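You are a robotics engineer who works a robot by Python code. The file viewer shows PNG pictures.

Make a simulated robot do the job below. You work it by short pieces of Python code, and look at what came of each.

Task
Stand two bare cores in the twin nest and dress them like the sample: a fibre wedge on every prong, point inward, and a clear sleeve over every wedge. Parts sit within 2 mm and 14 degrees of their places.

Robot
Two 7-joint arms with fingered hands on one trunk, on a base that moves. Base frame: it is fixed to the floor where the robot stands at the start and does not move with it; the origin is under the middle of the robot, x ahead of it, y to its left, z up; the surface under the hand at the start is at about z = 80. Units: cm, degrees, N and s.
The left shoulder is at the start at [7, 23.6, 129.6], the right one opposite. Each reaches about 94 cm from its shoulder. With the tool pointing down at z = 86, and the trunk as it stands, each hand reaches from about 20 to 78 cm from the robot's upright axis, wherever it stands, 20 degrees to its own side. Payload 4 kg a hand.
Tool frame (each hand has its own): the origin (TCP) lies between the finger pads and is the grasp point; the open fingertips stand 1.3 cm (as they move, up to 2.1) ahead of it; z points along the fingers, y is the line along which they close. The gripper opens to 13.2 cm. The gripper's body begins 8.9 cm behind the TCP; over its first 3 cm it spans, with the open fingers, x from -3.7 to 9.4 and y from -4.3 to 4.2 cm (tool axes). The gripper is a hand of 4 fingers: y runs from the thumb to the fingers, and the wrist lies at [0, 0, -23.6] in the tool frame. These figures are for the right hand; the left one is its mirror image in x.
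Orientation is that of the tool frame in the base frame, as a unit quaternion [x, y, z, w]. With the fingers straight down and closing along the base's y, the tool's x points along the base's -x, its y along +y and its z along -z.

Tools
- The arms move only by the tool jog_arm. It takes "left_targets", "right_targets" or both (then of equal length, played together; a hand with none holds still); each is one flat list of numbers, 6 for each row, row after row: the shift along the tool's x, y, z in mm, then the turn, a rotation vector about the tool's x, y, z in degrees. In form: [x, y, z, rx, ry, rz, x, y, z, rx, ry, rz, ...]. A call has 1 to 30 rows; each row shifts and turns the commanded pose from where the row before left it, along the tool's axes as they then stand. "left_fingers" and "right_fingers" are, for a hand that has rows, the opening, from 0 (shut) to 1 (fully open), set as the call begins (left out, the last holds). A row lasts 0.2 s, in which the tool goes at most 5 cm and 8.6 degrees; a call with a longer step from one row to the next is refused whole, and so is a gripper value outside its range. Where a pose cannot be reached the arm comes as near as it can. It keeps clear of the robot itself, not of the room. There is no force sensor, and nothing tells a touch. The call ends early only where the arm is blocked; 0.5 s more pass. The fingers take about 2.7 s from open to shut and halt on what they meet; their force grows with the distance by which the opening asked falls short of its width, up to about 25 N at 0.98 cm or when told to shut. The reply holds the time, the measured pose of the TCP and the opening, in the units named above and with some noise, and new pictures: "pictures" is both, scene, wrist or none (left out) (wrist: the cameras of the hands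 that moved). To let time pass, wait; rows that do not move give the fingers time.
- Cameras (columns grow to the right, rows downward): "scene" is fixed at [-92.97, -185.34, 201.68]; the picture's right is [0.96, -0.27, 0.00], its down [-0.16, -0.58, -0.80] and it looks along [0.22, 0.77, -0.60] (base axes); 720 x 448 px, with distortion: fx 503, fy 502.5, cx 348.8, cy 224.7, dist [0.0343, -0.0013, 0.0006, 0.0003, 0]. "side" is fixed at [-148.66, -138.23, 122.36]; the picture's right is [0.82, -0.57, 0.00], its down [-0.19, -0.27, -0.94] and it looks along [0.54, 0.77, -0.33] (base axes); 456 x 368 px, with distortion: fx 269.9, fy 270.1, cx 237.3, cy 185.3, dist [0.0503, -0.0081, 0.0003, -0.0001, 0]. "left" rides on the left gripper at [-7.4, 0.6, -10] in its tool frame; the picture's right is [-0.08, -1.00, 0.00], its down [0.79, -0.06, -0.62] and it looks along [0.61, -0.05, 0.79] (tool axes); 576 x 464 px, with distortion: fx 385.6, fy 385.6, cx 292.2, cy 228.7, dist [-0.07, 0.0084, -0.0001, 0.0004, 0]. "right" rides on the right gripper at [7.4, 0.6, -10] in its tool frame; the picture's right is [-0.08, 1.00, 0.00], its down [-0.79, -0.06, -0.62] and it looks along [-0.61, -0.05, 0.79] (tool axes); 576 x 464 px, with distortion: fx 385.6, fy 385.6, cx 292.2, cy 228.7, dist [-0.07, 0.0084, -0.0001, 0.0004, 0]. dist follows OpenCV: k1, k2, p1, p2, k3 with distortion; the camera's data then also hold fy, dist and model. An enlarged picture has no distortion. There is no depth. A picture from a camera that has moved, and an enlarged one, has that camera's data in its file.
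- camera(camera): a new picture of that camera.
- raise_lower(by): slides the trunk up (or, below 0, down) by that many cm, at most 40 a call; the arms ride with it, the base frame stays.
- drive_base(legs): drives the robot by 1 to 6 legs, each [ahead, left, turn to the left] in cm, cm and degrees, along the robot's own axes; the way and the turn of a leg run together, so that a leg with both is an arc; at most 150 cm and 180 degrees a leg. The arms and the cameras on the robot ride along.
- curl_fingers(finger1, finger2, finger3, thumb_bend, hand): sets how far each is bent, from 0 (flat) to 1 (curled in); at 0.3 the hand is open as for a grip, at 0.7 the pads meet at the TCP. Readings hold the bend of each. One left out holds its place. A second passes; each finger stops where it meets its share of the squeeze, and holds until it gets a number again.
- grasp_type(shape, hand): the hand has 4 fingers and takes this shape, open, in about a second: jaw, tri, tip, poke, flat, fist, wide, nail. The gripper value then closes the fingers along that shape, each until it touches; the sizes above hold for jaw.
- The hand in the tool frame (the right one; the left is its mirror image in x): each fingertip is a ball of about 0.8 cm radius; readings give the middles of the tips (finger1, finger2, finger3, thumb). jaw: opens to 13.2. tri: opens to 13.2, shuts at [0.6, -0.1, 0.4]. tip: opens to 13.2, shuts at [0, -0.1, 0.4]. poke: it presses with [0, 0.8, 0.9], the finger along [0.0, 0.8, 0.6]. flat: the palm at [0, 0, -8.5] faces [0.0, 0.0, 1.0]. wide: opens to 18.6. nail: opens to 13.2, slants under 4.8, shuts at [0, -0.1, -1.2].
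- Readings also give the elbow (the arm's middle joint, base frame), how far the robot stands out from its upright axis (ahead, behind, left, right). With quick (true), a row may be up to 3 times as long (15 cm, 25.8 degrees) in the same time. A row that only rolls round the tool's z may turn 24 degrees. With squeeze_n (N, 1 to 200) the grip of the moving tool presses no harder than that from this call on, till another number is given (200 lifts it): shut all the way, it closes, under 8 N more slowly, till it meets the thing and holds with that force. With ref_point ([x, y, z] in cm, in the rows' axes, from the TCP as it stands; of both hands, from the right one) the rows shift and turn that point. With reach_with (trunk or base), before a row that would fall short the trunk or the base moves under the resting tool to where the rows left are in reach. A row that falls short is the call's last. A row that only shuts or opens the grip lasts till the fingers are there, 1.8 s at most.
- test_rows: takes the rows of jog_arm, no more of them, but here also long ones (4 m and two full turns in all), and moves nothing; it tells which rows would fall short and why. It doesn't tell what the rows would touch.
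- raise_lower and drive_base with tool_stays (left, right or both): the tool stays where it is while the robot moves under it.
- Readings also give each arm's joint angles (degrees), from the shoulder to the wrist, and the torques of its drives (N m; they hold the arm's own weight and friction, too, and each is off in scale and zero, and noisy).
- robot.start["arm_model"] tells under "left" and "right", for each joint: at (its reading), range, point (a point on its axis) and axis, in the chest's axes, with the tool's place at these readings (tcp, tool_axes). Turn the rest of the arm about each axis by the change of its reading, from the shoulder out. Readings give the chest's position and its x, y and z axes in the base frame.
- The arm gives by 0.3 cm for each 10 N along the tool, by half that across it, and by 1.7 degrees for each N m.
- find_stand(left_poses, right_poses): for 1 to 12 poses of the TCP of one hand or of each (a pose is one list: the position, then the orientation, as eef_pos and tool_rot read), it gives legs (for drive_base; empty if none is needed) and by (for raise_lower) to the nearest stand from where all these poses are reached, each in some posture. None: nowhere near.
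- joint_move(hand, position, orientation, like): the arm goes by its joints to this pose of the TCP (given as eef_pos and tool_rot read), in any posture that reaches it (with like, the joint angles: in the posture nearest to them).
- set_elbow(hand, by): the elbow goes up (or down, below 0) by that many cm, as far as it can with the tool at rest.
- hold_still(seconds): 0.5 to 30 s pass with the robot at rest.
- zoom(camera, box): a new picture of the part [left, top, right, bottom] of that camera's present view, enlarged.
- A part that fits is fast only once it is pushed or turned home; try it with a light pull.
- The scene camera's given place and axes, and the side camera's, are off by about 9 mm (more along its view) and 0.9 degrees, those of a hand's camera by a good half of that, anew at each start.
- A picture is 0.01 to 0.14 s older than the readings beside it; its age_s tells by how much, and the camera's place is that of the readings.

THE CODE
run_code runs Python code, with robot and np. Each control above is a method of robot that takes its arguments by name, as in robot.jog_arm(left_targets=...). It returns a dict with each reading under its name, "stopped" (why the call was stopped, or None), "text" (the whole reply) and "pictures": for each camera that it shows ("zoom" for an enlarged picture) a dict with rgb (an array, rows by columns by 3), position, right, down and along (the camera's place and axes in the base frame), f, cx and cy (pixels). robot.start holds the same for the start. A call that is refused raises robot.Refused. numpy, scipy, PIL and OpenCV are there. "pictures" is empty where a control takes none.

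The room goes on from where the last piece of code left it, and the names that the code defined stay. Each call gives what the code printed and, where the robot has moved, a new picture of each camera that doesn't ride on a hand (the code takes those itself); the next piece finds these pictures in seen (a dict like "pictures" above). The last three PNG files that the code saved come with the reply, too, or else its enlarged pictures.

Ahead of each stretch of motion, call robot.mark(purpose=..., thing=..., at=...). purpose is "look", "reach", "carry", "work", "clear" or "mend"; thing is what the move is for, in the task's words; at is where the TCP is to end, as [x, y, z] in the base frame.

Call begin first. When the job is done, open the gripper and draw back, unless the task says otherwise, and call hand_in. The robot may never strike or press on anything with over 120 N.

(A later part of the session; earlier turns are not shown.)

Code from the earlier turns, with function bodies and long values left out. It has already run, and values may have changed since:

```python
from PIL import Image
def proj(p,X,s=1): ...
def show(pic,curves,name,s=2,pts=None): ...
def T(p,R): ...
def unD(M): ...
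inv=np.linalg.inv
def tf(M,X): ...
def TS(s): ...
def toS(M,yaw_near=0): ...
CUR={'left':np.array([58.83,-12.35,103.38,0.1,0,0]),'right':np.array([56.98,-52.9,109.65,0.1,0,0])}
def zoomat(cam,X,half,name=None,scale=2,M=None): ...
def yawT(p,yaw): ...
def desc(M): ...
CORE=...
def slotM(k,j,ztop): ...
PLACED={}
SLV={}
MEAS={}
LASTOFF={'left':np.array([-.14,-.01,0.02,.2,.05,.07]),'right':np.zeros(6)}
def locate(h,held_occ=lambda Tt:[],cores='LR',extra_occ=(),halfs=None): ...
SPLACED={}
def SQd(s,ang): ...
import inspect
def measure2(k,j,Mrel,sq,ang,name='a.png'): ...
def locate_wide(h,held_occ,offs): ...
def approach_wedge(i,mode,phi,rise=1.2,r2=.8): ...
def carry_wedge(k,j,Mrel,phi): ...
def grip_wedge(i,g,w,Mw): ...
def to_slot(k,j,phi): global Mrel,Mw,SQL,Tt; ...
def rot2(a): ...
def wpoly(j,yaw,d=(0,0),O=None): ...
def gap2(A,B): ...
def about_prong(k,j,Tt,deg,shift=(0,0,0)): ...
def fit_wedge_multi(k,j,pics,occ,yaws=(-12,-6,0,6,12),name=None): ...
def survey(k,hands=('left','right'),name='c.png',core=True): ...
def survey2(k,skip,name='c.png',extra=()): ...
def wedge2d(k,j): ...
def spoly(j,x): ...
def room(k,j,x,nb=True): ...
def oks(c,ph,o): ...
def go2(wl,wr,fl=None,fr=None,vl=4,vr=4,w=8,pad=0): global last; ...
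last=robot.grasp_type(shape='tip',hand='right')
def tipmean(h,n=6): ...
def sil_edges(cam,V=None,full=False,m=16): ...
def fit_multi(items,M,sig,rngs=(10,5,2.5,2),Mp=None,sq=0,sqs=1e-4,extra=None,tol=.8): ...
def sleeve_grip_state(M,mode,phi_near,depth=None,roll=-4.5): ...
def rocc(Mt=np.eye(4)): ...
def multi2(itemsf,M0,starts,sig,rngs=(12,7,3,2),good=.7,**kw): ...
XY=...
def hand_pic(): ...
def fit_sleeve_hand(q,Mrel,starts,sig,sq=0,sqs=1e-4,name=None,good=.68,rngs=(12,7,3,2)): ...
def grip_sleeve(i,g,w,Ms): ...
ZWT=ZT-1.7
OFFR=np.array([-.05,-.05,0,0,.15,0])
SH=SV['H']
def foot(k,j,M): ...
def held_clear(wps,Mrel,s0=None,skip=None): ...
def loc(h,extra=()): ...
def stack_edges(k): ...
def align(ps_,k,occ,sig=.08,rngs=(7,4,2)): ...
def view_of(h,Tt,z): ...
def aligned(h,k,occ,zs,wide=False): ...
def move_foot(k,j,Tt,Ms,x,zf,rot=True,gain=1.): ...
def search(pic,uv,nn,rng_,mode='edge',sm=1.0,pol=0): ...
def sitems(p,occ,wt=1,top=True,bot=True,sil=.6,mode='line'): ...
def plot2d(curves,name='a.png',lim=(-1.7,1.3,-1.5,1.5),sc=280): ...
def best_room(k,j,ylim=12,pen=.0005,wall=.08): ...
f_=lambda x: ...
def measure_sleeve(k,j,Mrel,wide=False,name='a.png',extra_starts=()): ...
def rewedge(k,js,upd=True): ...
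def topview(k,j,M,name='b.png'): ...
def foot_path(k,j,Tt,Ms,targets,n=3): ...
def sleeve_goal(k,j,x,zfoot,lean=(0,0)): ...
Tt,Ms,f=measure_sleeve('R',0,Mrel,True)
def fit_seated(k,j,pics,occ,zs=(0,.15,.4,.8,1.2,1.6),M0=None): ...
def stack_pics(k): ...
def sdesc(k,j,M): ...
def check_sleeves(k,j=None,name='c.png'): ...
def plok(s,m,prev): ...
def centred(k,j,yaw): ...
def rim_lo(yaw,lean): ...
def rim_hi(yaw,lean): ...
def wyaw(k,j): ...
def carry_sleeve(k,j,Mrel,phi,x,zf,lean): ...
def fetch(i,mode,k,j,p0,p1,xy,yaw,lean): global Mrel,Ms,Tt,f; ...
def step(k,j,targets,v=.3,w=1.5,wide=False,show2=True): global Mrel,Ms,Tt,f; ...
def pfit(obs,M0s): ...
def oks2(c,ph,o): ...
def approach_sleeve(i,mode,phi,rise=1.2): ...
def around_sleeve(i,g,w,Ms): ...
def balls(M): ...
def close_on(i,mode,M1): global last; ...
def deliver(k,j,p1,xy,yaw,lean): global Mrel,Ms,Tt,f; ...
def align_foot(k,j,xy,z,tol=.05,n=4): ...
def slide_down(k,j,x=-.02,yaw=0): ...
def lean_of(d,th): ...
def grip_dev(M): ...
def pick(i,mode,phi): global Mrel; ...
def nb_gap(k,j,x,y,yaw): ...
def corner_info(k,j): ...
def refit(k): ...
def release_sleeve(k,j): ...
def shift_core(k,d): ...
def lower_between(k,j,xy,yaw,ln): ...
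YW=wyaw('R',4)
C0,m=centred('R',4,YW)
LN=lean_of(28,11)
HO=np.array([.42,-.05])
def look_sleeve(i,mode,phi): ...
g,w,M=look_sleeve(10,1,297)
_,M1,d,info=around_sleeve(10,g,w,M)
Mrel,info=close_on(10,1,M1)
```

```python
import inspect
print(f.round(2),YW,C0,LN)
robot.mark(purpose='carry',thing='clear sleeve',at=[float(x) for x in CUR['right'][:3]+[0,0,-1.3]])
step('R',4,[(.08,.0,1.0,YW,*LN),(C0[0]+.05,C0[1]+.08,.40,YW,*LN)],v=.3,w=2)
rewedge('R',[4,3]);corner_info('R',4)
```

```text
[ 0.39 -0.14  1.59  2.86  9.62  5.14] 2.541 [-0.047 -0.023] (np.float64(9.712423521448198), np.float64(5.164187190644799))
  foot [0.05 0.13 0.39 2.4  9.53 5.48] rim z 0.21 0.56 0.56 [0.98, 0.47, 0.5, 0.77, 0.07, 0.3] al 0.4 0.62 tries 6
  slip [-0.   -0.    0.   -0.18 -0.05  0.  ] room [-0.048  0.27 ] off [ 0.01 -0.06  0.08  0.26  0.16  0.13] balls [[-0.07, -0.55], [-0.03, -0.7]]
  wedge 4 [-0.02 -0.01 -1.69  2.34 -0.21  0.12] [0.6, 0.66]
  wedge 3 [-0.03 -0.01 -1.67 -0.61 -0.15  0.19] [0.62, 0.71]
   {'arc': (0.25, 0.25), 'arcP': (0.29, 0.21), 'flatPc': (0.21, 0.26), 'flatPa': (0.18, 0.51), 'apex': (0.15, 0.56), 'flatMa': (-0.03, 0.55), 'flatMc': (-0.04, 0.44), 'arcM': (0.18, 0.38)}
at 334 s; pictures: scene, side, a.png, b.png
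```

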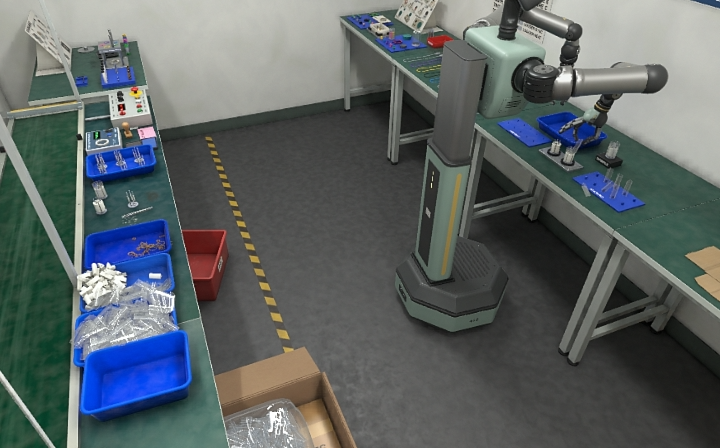

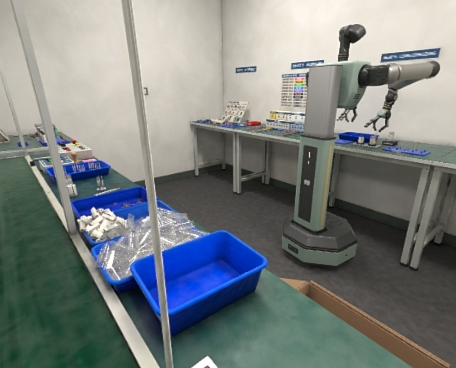

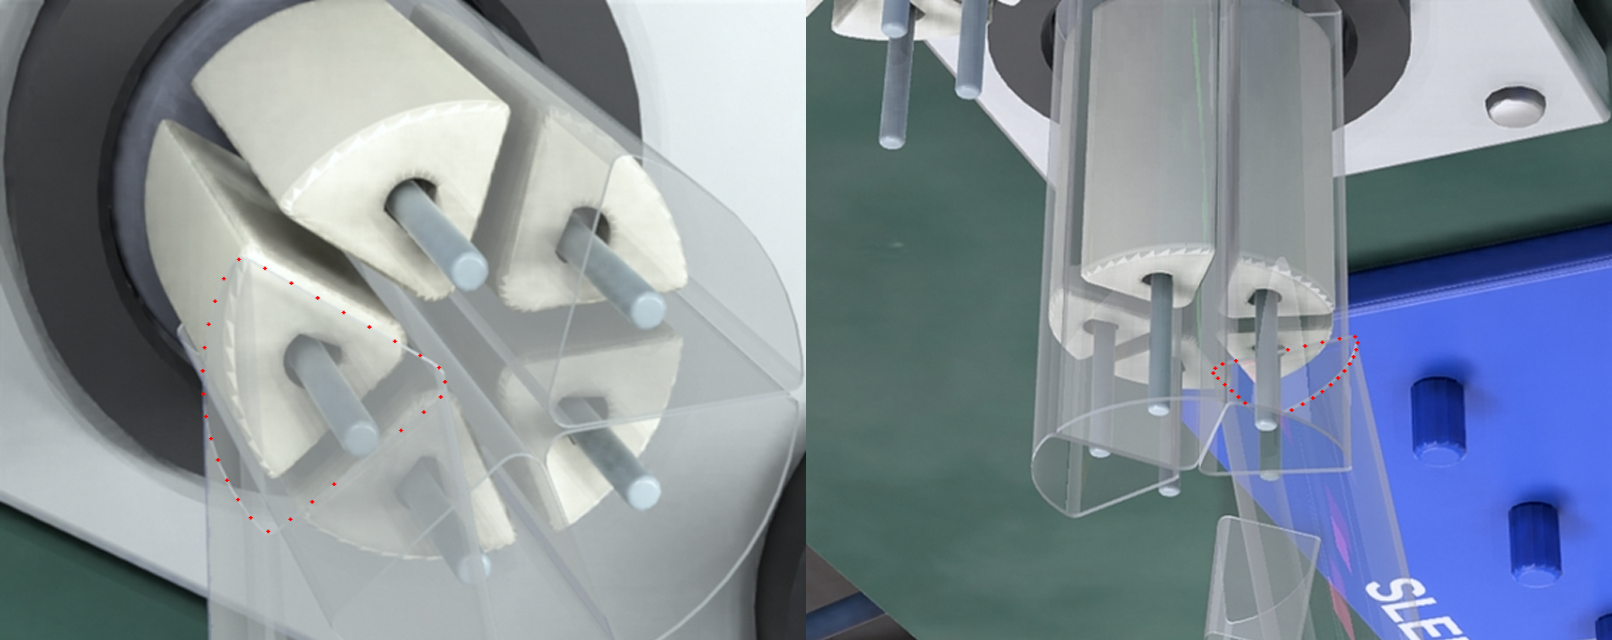

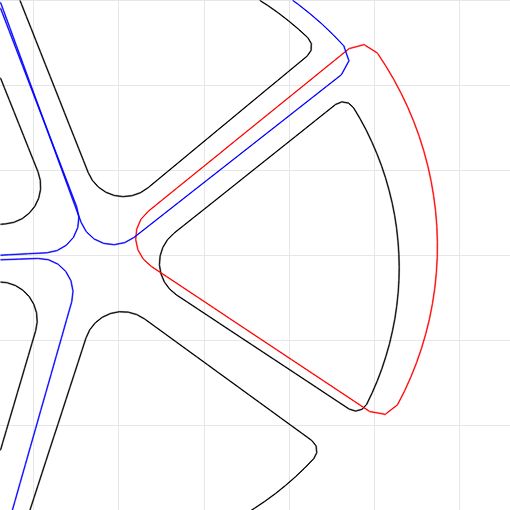

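```python
print(centred('R',4,YW))
step('R',4,[(.02,.08,.16,YW,*LN),(C0[0],C0[1]-.02,.06,YW,*LN)],v=.3,w=2)
corner_info('R',4)
```

```text
(array([-0.057, -0.015]), array([0.136, 0.084]))
  foot [-0.06 -0.09  0.05  2.44  9.59  5.18] rim z -0.13 0.22 0.53 [0.7, 0.69, 0.29, 0.62, 0.03, 0.45] al 0.35 0.56 tries 6
  slip [ 0.    0.03 -0.05  0.13  0.09 -0.07] room [0.077 0.017] off [-0.06 -0.09  0.13  0.24  0.38  0.28] balls [[-0.11, -0.5], [-0.05, -0.65]]
   {'arc': (0.12, -0.09), 'arcP': (0.08, -0.13), 'flatPc': (0.09, -0.08), 'flatPa': (0.1, 0.17), 'apex': (0.25, 0.22), 'flatMa': (0.21, 0.21), 'flatMc': (0.2, 0.09), 'arcM': (0.19, 0.03)}
at 336 s; pictures: scene, side, a.png, b.png
```

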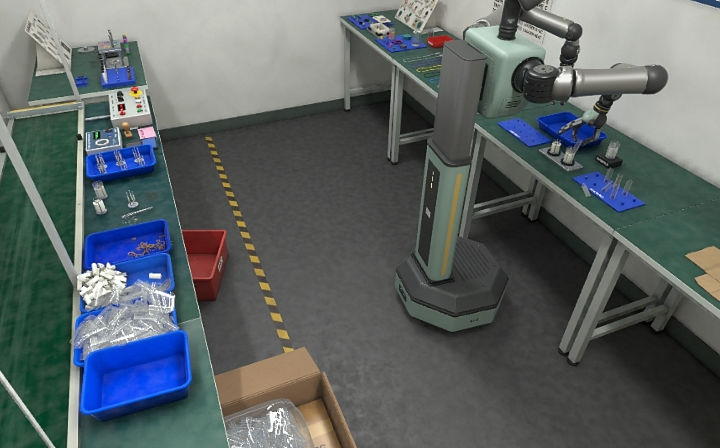

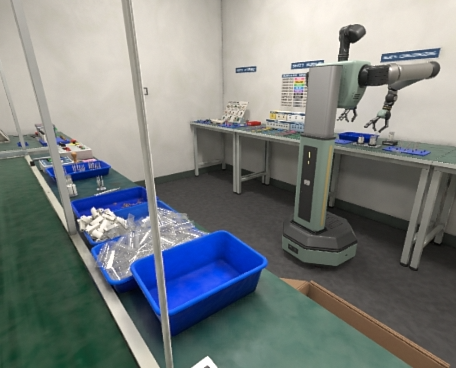

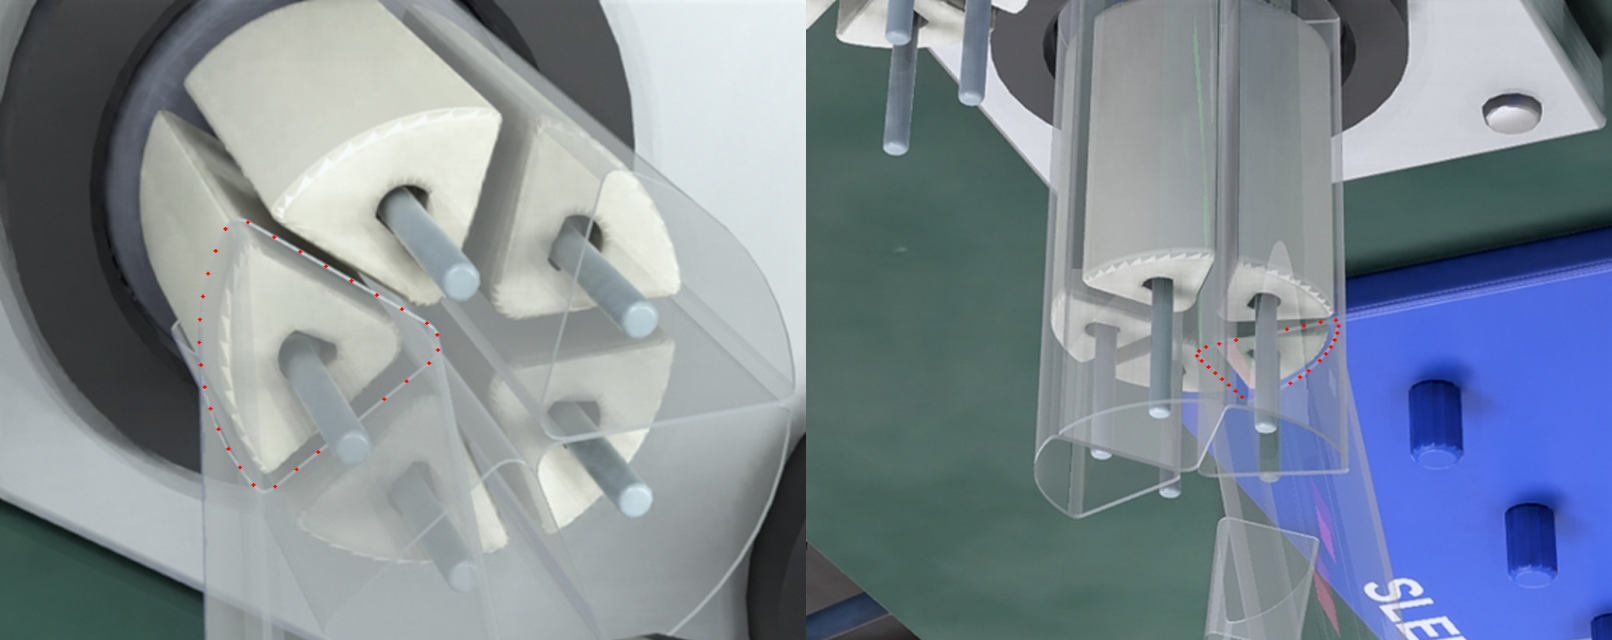

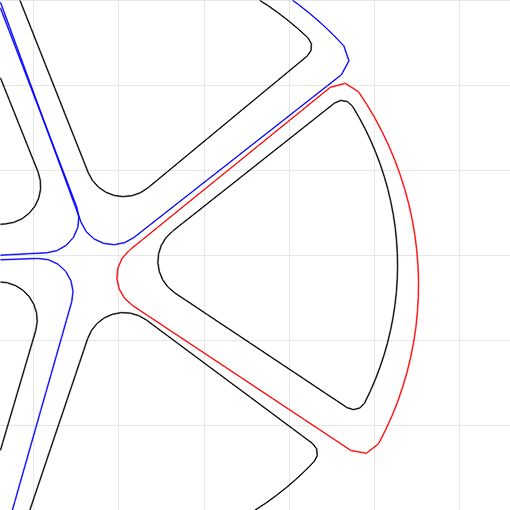

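```python
step('R',4,[(-.055,-.03,.03,YW,*LN),(-.055,-.03,-.22,YW,LN[0]*.85,LN[1]*.8)],v=.3,w=2)
corner_info('R',4)
```

```text
foot [-0.06  0.04 -0.16  3.02  8.42  4.09] rim z -0.31 -0.01 0.7 [0.98, 0.76, 0.5, 0.69, 0.39, 0.53] al 0.35 0.59 tries 1
  slip [-0.   -0.04  0.06  0.02 -0.03  0.15] room [0.09 0.12] off [ 0.02 -0.03  0.12  0.57  0.17  0.2 ] balls [[-0.06, -0.56], [-0.02, -0.71]]
   {'arc': (0.12, -0.28), 'arcP': (0.15, -0.31), 'flatPc': (0.2, -0.26), 'flatPa': (0.18, -0.05), 'apex': (0.25, -0.01), 'flatMa': (0.12, -0.02), 'flatMc': (0.08, -0.14), 'arcM': (0.12, -0.18)}
at 338 s; pictures: scene, side, a.png, b.png
```

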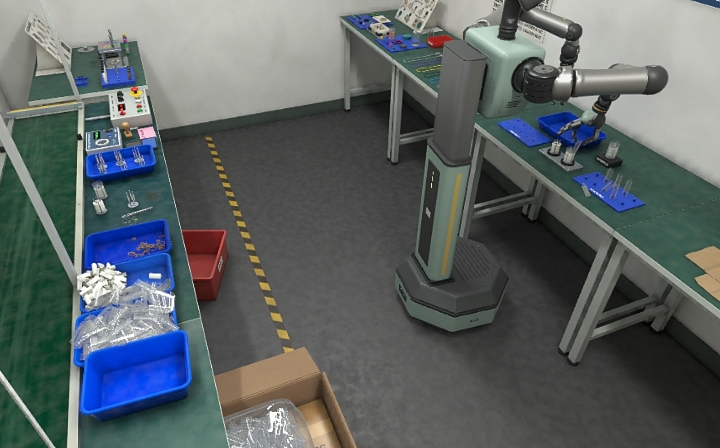

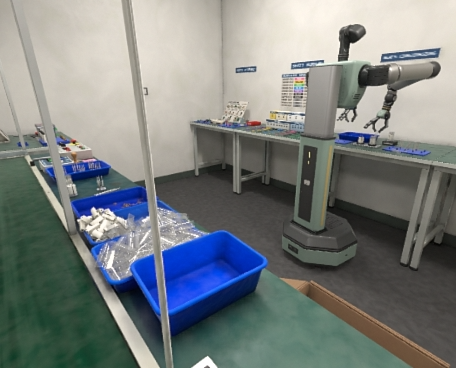

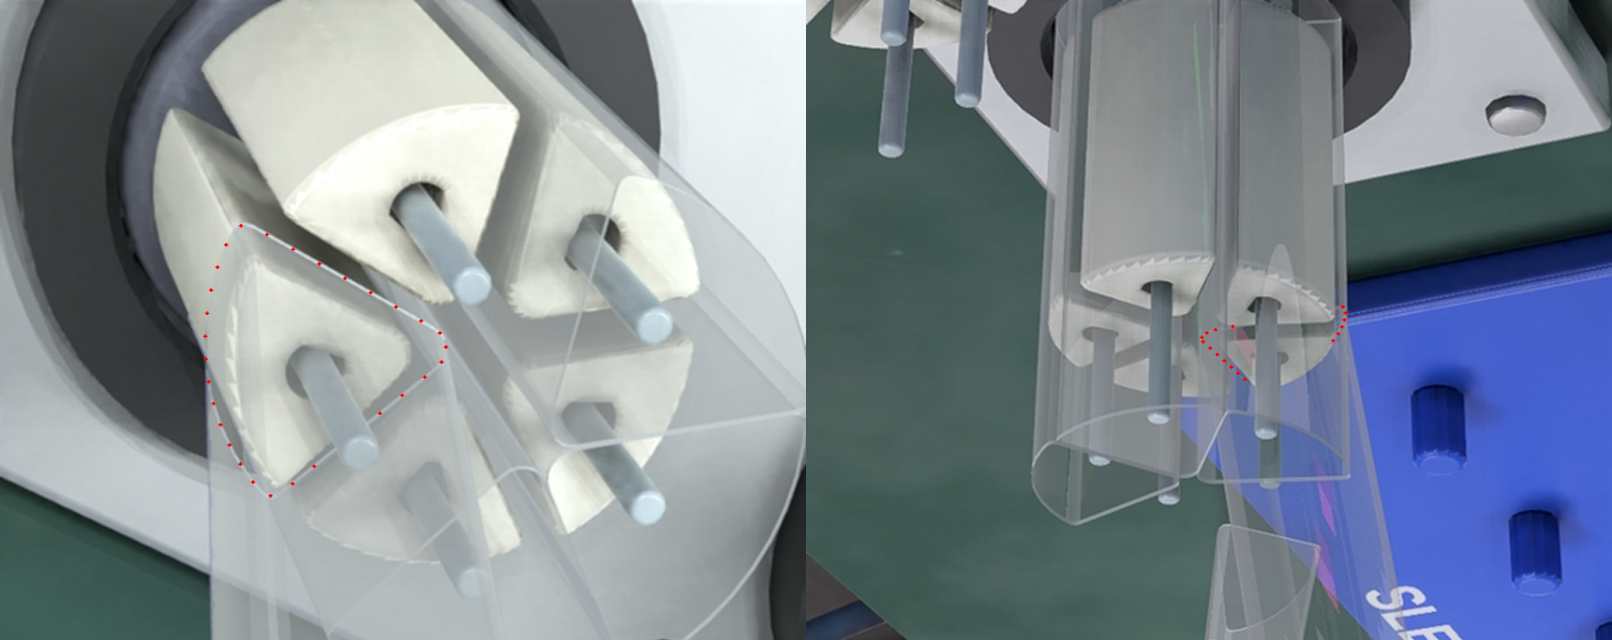

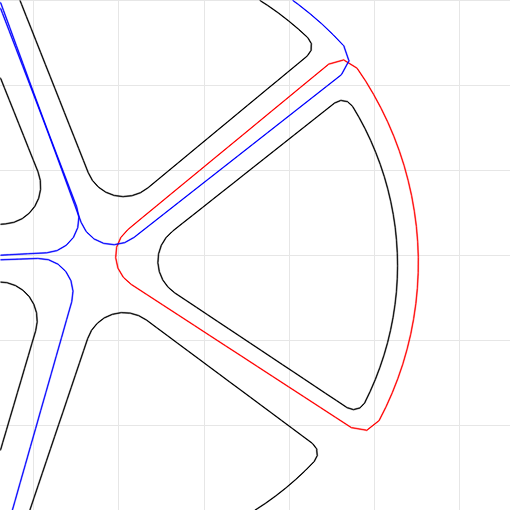

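```python
step('R',4,[(-.05,0,-.5,YW,LN[0]*.5,LN[1]*.45)],v=.3,w=2)
if f[2]<-.35 and abs(MEAS['slip'][2])<.12:
    slide_down('R',4,-.03,1)
print(last['right_grip_width'])
```

```text
foot [-0.06 -0.14 -0.17  2.58  5.65  2.63] rim z -0.27 -0.07 0.46 [1.0, 0.71, 0.68, 0.02, 0.11, 0.09] al 0.29 0.44 tries 6
  slip [ 0.   -0.    0.07 -0.46  0.83  0.13] room [ 0.035 -0.024] off [ 0.02 -0.03  0.12  0.57  0.17  0.2 ] balls [[-0.05, -0.66], [-0.02, -0.76]]
1.32
at 339 s; pictures: scene, side, a.png, b.png
```

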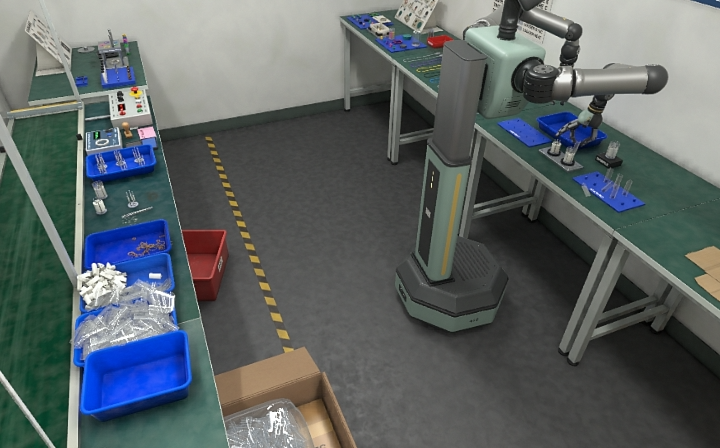

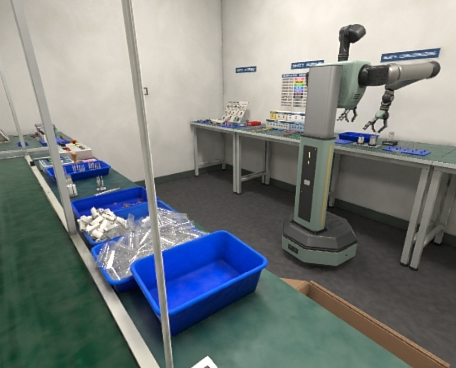

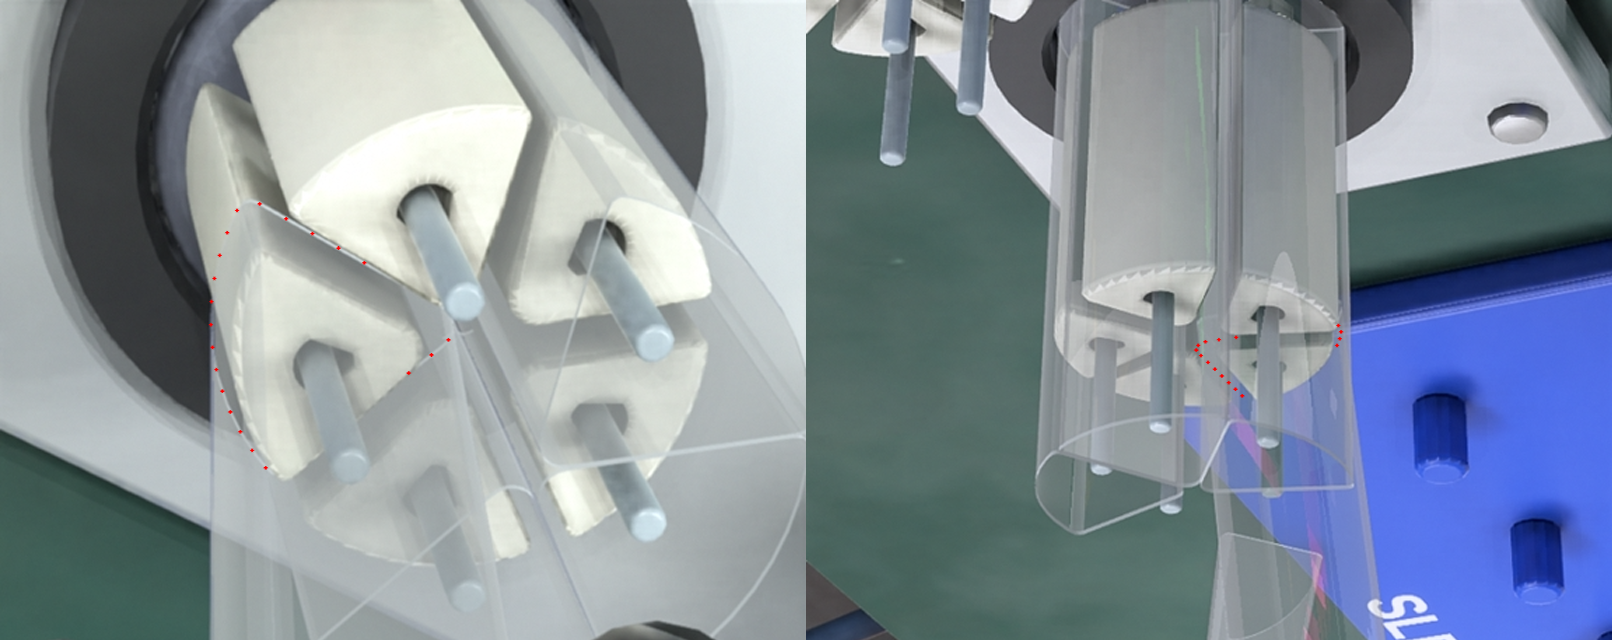

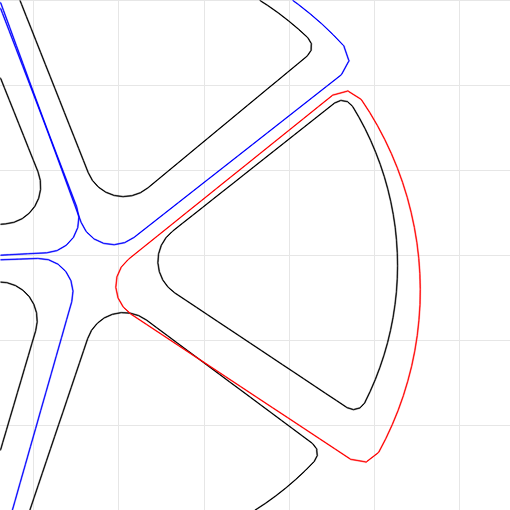

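```python
c=tf(slotM('R',4,ZWT),[1.1,0,0]) 
print(tf(Ms,[0,0,-SH]),c)
za=zoomat('right',tf(Ms,[0,0,-SH]),40);zb=zoomat('left',tf(Ms,[0,0,-SH]),30);zc=zoomat('left',tf(Ms,[0,0,-1]),40)
Image.fromarray(np.hstack([np.array(Image.fromarray(z['rgb']).resize((900,725))) for z in (za,zb)])).save('a.png');Image.fromarray(zc['rgb']).save('b.png')
```

```text
[ 55.858 -27.713  86.318] [ 56.705 -28.514  86.488]
at 339 s; pictures: a.png, b.png
```

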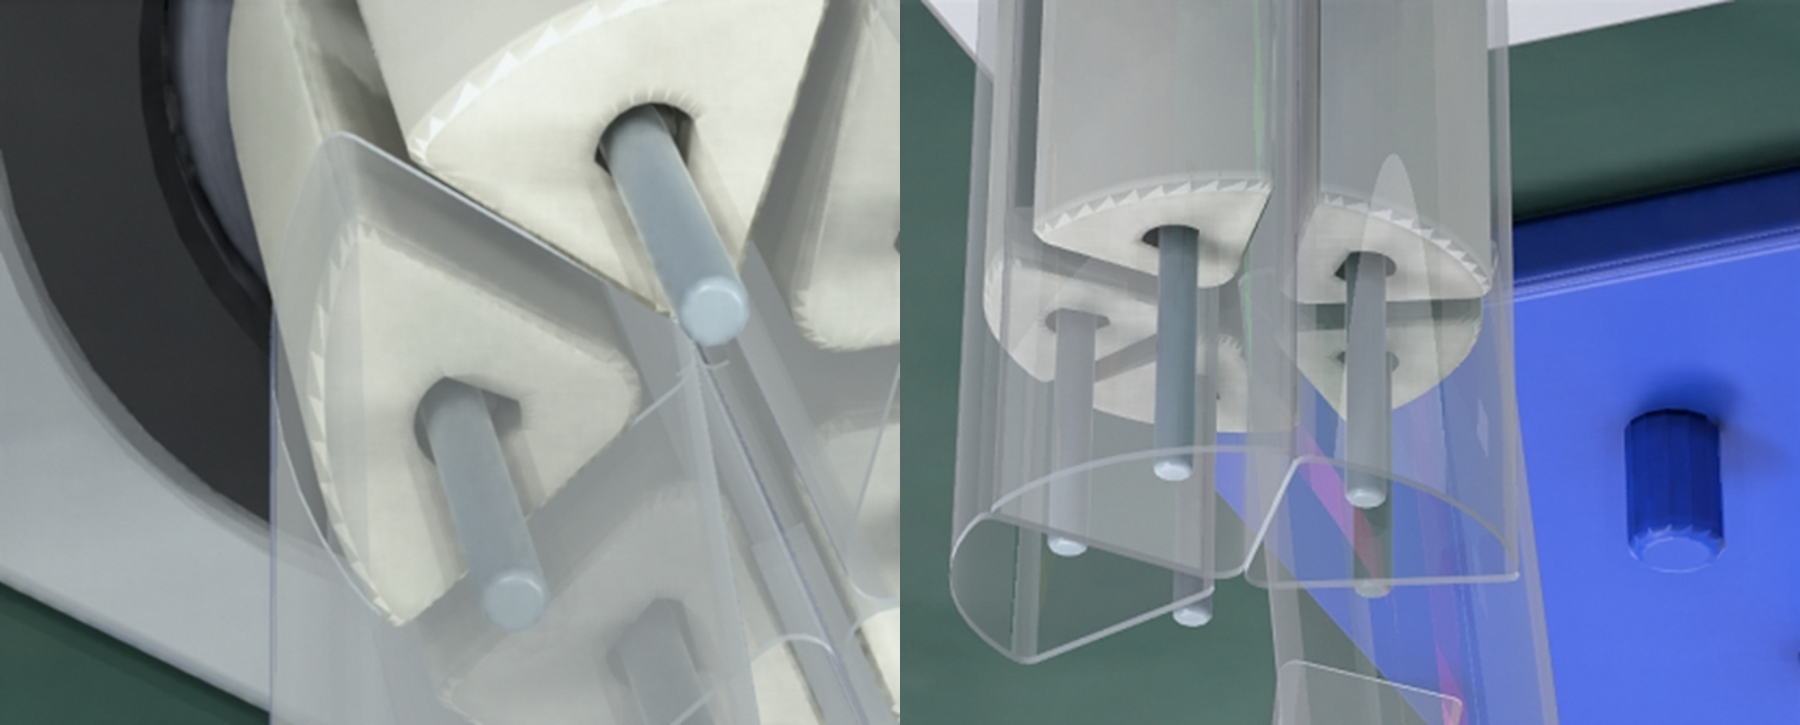

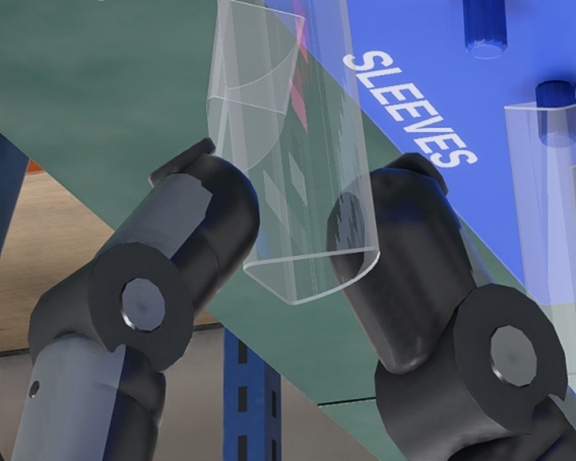

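```python
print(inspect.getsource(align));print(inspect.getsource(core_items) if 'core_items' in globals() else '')
Mrel_b=Mrel.copy()
for it in range(2):
    Tt_,Ms_,f_=measure_sleeve('R',4,Mrel_b,True)
    print(toS(Tt_,CUR['right'][3])-CUR['right'])
```

```text
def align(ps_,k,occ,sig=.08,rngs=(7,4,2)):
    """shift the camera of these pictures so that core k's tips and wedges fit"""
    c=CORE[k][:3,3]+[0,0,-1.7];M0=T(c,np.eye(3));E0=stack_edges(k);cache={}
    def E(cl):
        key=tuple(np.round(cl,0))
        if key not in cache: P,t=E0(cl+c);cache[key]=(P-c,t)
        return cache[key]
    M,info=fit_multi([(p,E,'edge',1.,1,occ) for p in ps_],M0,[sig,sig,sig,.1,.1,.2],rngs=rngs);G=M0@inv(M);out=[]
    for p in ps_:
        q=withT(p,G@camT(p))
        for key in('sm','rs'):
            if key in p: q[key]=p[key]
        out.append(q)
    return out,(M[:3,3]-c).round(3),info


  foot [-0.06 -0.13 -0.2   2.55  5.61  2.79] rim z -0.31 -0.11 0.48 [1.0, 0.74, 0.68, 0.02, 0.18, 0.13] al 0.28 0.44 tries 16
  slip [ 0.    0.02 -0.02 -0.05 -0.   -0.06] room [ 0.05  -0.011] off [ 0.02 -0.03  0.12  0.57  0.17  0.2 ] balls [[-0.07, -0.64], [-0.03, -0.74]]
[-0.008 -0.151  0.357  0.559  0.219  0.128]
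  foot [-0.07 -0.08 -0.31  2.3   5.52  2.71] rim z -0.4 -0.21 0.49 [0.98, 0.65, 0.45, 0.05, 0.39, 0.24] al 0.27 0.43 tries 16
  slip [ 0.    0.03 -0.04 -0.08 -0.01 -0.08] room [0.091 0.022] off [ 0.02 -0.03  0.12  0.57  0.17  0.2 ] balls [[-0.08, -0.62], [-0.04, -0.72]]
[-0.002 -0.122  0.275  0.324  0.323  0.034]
at 339 s; pictures: a.png
```

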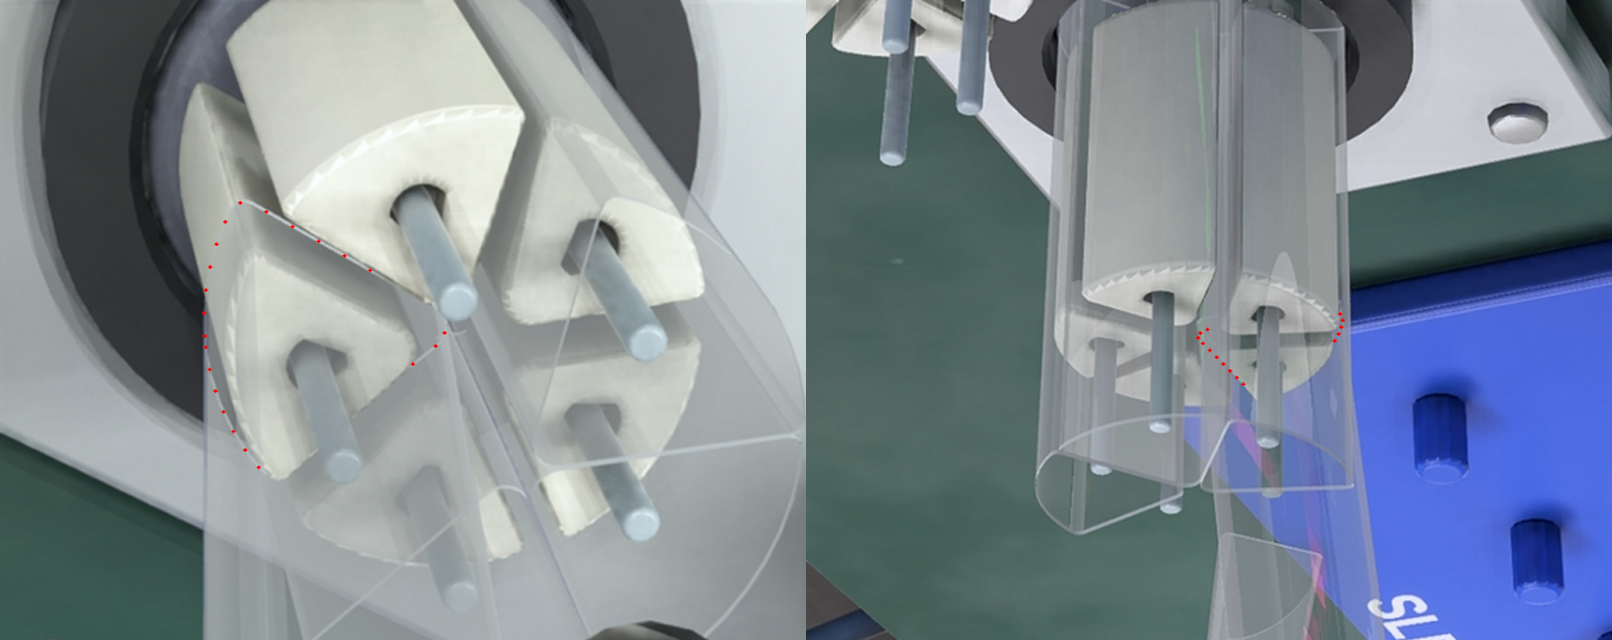

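```python
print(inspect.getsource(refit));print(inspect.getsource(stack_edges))
pr,pl=MEAS['pics'];E0=stack_edges('R')
ims=[]
for p in (pr,pl):
    P,t=E0(np.array(p['position']));ims.append(show(p,[proj(p,P) if 'proj' in globals() else None],None,1.4)[:640])
Image.fromarray(np.hstack(ims)).save('a.png');print(LASTOFF)
```

```text
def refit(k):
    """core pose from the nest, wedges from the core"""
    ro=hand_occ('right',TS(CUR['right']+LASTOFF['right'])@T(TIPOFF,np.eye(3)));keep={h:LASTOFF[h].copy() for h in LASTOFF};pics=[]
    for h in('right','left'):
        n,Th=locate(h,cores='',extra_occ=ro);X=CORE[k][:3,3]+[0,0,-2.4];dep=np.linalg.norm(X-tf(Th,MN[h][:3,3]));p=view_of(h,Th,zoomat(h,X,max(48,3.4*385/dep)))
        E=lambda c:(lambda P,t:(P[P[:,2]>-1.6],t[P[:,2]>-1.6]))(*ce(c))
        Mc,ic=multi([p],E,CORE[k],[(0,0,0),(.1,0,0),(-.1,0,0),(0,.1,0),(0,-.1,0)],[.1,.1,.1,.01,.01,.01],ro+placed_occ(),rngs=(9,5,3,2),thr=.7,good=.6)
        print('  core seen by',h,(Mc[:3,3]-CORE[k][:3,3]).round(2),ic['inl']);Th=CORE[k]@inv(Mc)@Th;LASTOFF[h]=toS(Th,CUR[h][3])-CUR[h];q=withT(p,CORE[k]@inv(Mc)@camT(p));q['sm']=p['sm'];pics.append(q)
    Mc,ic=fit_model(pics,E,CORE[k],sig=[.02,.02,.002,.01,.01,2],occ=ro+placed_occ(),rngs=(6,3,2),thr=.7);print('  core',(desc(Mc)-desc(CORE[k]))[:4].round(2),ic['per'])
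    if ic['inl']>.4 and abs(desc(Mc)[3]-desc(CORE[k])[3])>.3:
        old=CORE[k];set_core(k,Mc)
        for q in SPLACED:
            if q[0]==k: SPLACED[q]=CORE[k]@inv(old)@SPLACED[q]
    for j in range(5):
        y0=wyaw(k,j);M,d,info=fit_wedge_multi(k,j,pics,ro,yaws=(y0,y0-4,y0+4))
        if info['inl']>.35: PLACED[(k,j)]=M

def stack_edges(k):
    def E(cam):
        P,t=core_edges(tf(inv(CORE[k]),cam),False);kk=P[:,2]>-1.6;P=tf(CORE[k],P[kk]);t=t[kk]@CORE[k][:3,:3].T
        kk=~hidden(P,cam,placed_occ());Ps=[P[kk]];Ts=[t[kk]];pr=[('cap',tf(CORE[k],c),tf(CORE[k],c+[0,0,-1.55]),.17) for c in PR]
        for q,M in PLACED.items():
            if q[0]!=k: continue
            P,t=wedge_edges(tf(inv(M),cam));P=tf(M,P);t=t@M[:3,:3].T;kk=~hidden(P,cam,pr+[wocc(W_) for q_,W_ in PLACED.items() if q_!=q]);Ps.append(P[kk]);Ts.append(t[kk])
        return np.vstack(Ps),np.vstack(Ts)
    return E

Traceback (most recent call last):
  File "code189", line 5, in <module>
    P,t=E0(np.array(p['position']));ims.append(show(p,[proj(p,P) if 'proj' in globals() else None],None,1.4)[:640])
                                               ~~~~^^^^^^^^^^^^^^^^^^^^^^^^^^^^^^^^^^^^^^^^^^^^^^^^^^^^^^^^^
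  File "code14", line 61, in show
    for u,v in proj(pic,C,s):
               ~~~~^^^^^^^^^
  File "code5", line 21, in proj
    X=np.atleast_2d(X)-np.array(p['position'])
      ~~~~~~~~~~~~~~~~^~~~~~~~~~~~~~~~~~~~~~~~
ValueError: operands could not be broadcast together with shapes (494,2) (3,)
at 339 s; pictures: none, as the robot has not moved
```

```python
ro=MEAS['ro']
n,Th=locate('left',cores='',extra_occ=ro);X=CORE['R'][:3,3]+[0,0,-2.4];pL=view_of('left',Th,zoomat('left',X,48))
ims=[]
for p in (pr,pL):
    P,t=E0(np.array(p['position']));ims.append(show(p,[P[::2]],None,1.4)[:640])
Image.fromarray(np.hstack(ims)).save('a.png');print(LASTOFF)
```

```text
L162 fit 0.7 201 tool-cmd [-0.15  0.13 -0.01  0.11 -0.17 -0.07]
{'left': array([-0.15 ,  0.134, -0.011,  0.106, -0.169, -0.066]), 'right': array([ 0.017, -0.035,  0.124,  0.571,  0.169,  0.199])}
at 339 s; pictures: a.png
```

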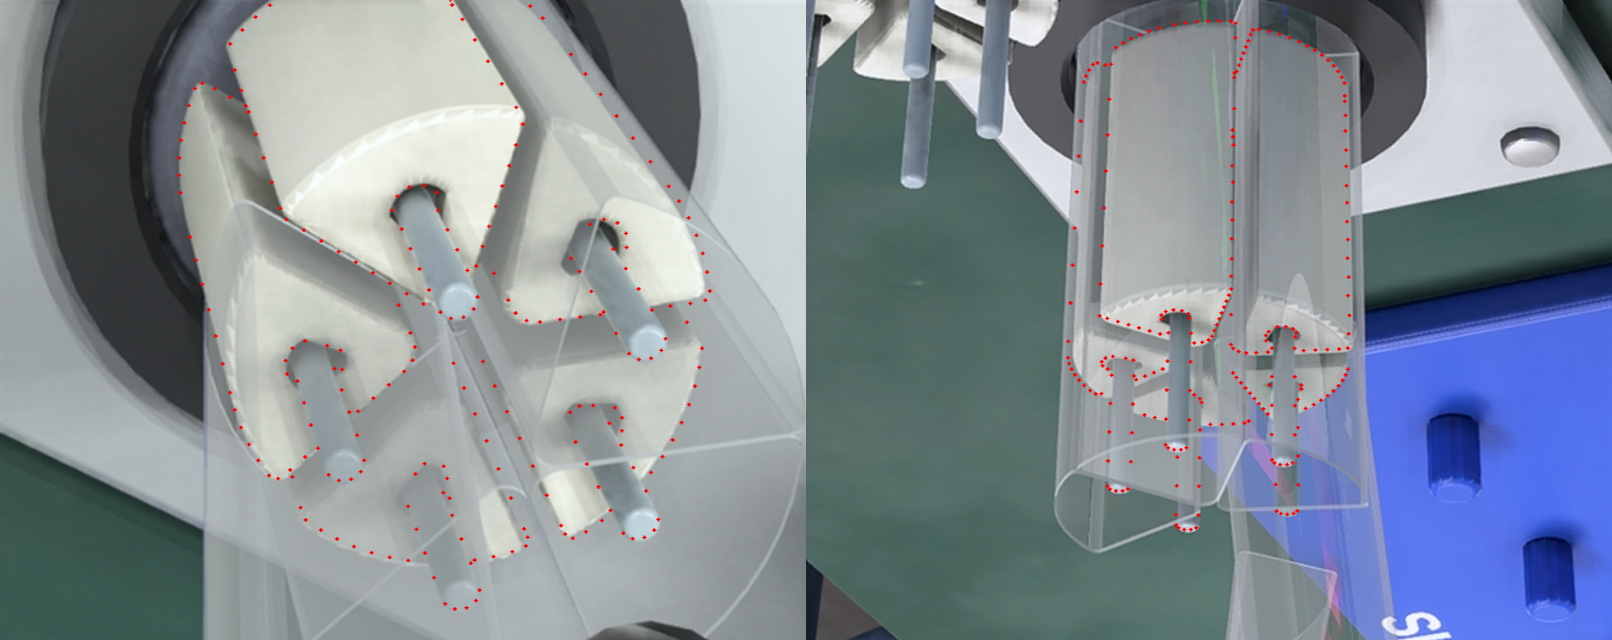

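```python
Tt=TS(CUR['right']+LASTOFF['right']);Mrel=inv(Tt_)@Ms_;Ms=Tt@Mrel;f=foot('R',4,Ms);print(f.round(2))
step('R',4,[(-.04,0,-.8,2,f[4]*.3,f[5]*.3),(-.03,0,-1.2,1.5,0,0)],v=.35,w=2,wide=True,show2=False)
```

```text
[-0.14 -0.03 -0.45  2.54  5.65  2.9 ]
  foot [-0.05 -0.02 -1.3   1.46  0.03 -0.3 ] rim z -1.31 -1.3 0.61 [1.0, 0.38, 0.62, 0.53, 0.22, 0.54] al 0.25 0.47 tries 1
  slip [ 0.   -0.02 -0.03  0.45 -0.3   0.09] room [0.121 0.096] off [ 0.02 -0.03  0.12  0.57  0.17  0.2 ] balls [[-0.07, -0.58], [-0.03, -0.7]]
at 340 s; pictures: scene, side, a.png
```

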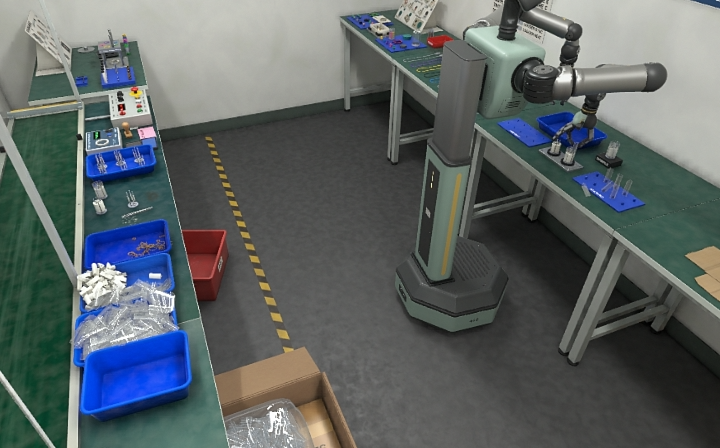

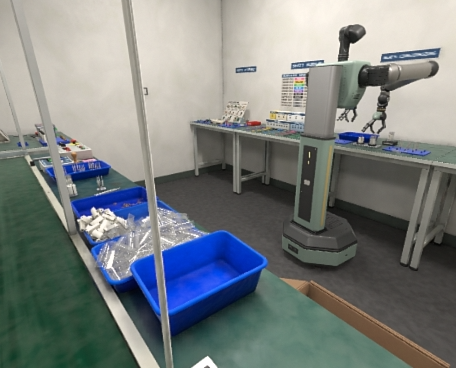

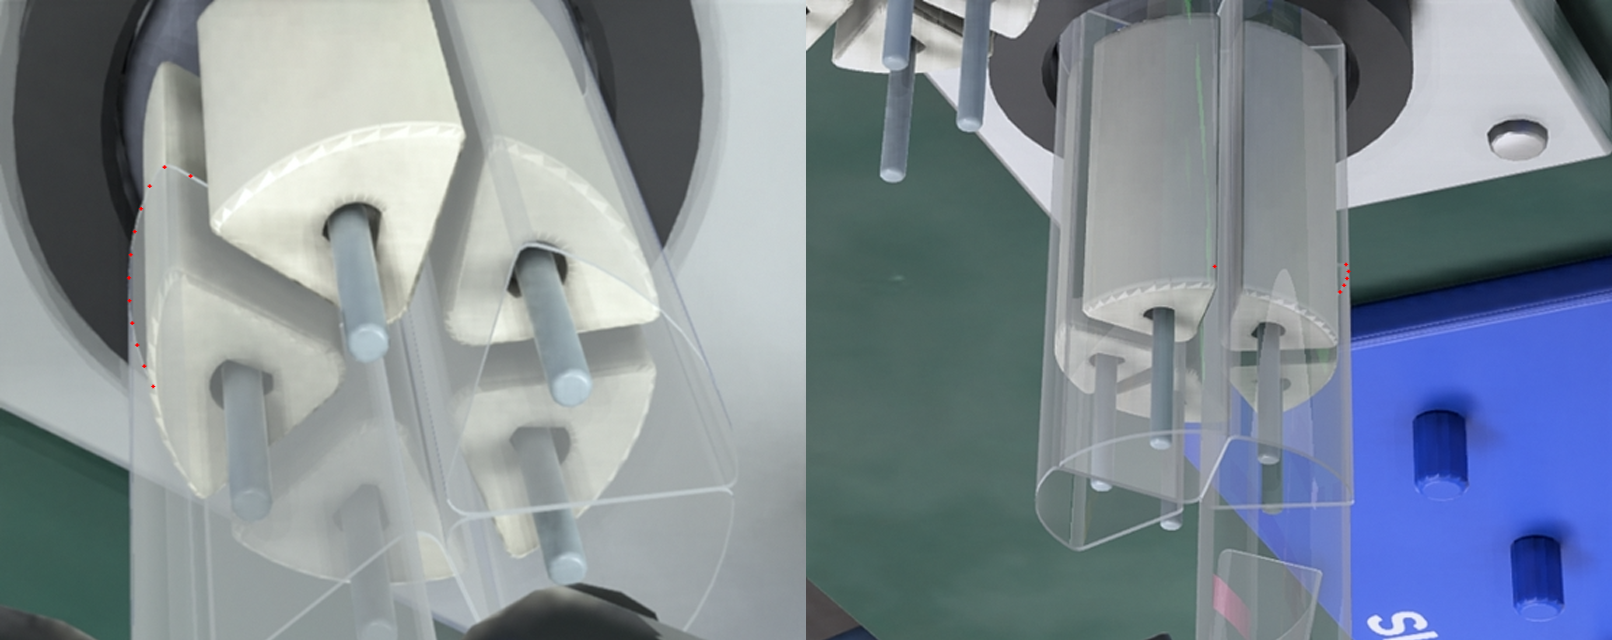

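```python
dep=-balls(inv(Tt)@Ms)[:,2].min();zr=2.05+1.2+dep-SH;print(dep,zr)
step('R',4,[(-.04,0,zr,1,0,0)],v=.35,w=2,wide=True,show2=False)
if abs(MEAS['slip'][2])<.15: release_sleeve('R',4)
```

```text
0.6988535099040241 -2.5871464900959755
  foot [-0.27  0.11 -2.59  2.08  2.27 -0.91] rim z -2.63 -2.55 0.47 [0.64, 0.0, 0.27, 0.48, 0.21, 0.44] al 0.21 0.44 tries 16
  slip [ 0.    0.07 -0.1   0.8   2.25  0.74] room [-0.102  0.073] off [ 0.02 -0.03  0.12  0.57  0.17  0.2 ] balls [[-0.12, -0.54], [-0.12, -0.54]]
right width 2.75 tips [0.04, 2.18, 0.59] [0.0, -2.28, 0.33] None t 343.9
R163 fit 0.42 128 tool-cmd [-0.06 -0.12  0.03  0.26 -0.01 -0.31]
  core seen by right [ 0.02 -0.   -0.04] 0.51
L164 fit 0.4 130 tool-cmd [ 0.03  0.11  0.04 -0.25 -0.18 -0.11]
  core seen by left [ 0.   -0.03  0.03] 0.63
  core [-0.    0.    0.    0.06] [0.48, 0.6]
('R', 0) [ 0.02  0.02 -1.68 -0.66  0.05  0.05] [0.59, 0.6] 110
('R', 1) [ 0.03  0.04 -1.68  4.46 -0.04  0.27] [0.65, 0.61] 105
('R', 2) [-0.    0.03 -1.69  3.9   0.14  0.32] [0.7, 0.67] 104
('R', 3) [-0.01 -0.03 -1.68 -0.3   0.36 -0.11] [0.6, 0.68] 79
('R', 4) [ 0.06 -0.02 -1.69  2.84  0.09 -0.1 ] [0.49, 0.7] 79
SLEEVE ('R', 4) top [-0.01 -0.02 -0.06] foot [ 0.04 -0.06] yaw 1.4 0.65 [0.81, 0.62, 0.35, 0.73, 0.39, 0.48]
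   other ('R', 0) top [-0.04  0.05 -0.02] foot [-0.08  0.02] yaw 2.5 0.64
   other ('R', 2) top [-0.04 -0.01 -0.07] foot [-0.04 -0.01] yaw 1.9 0.62
   other ('R', 1) top [ 0.    0.01 -0.06] foot [ 0.02 -0.  ] yaw 2.6 0.53
at 344 s; pictures: scene, side, a.png, c.png
```

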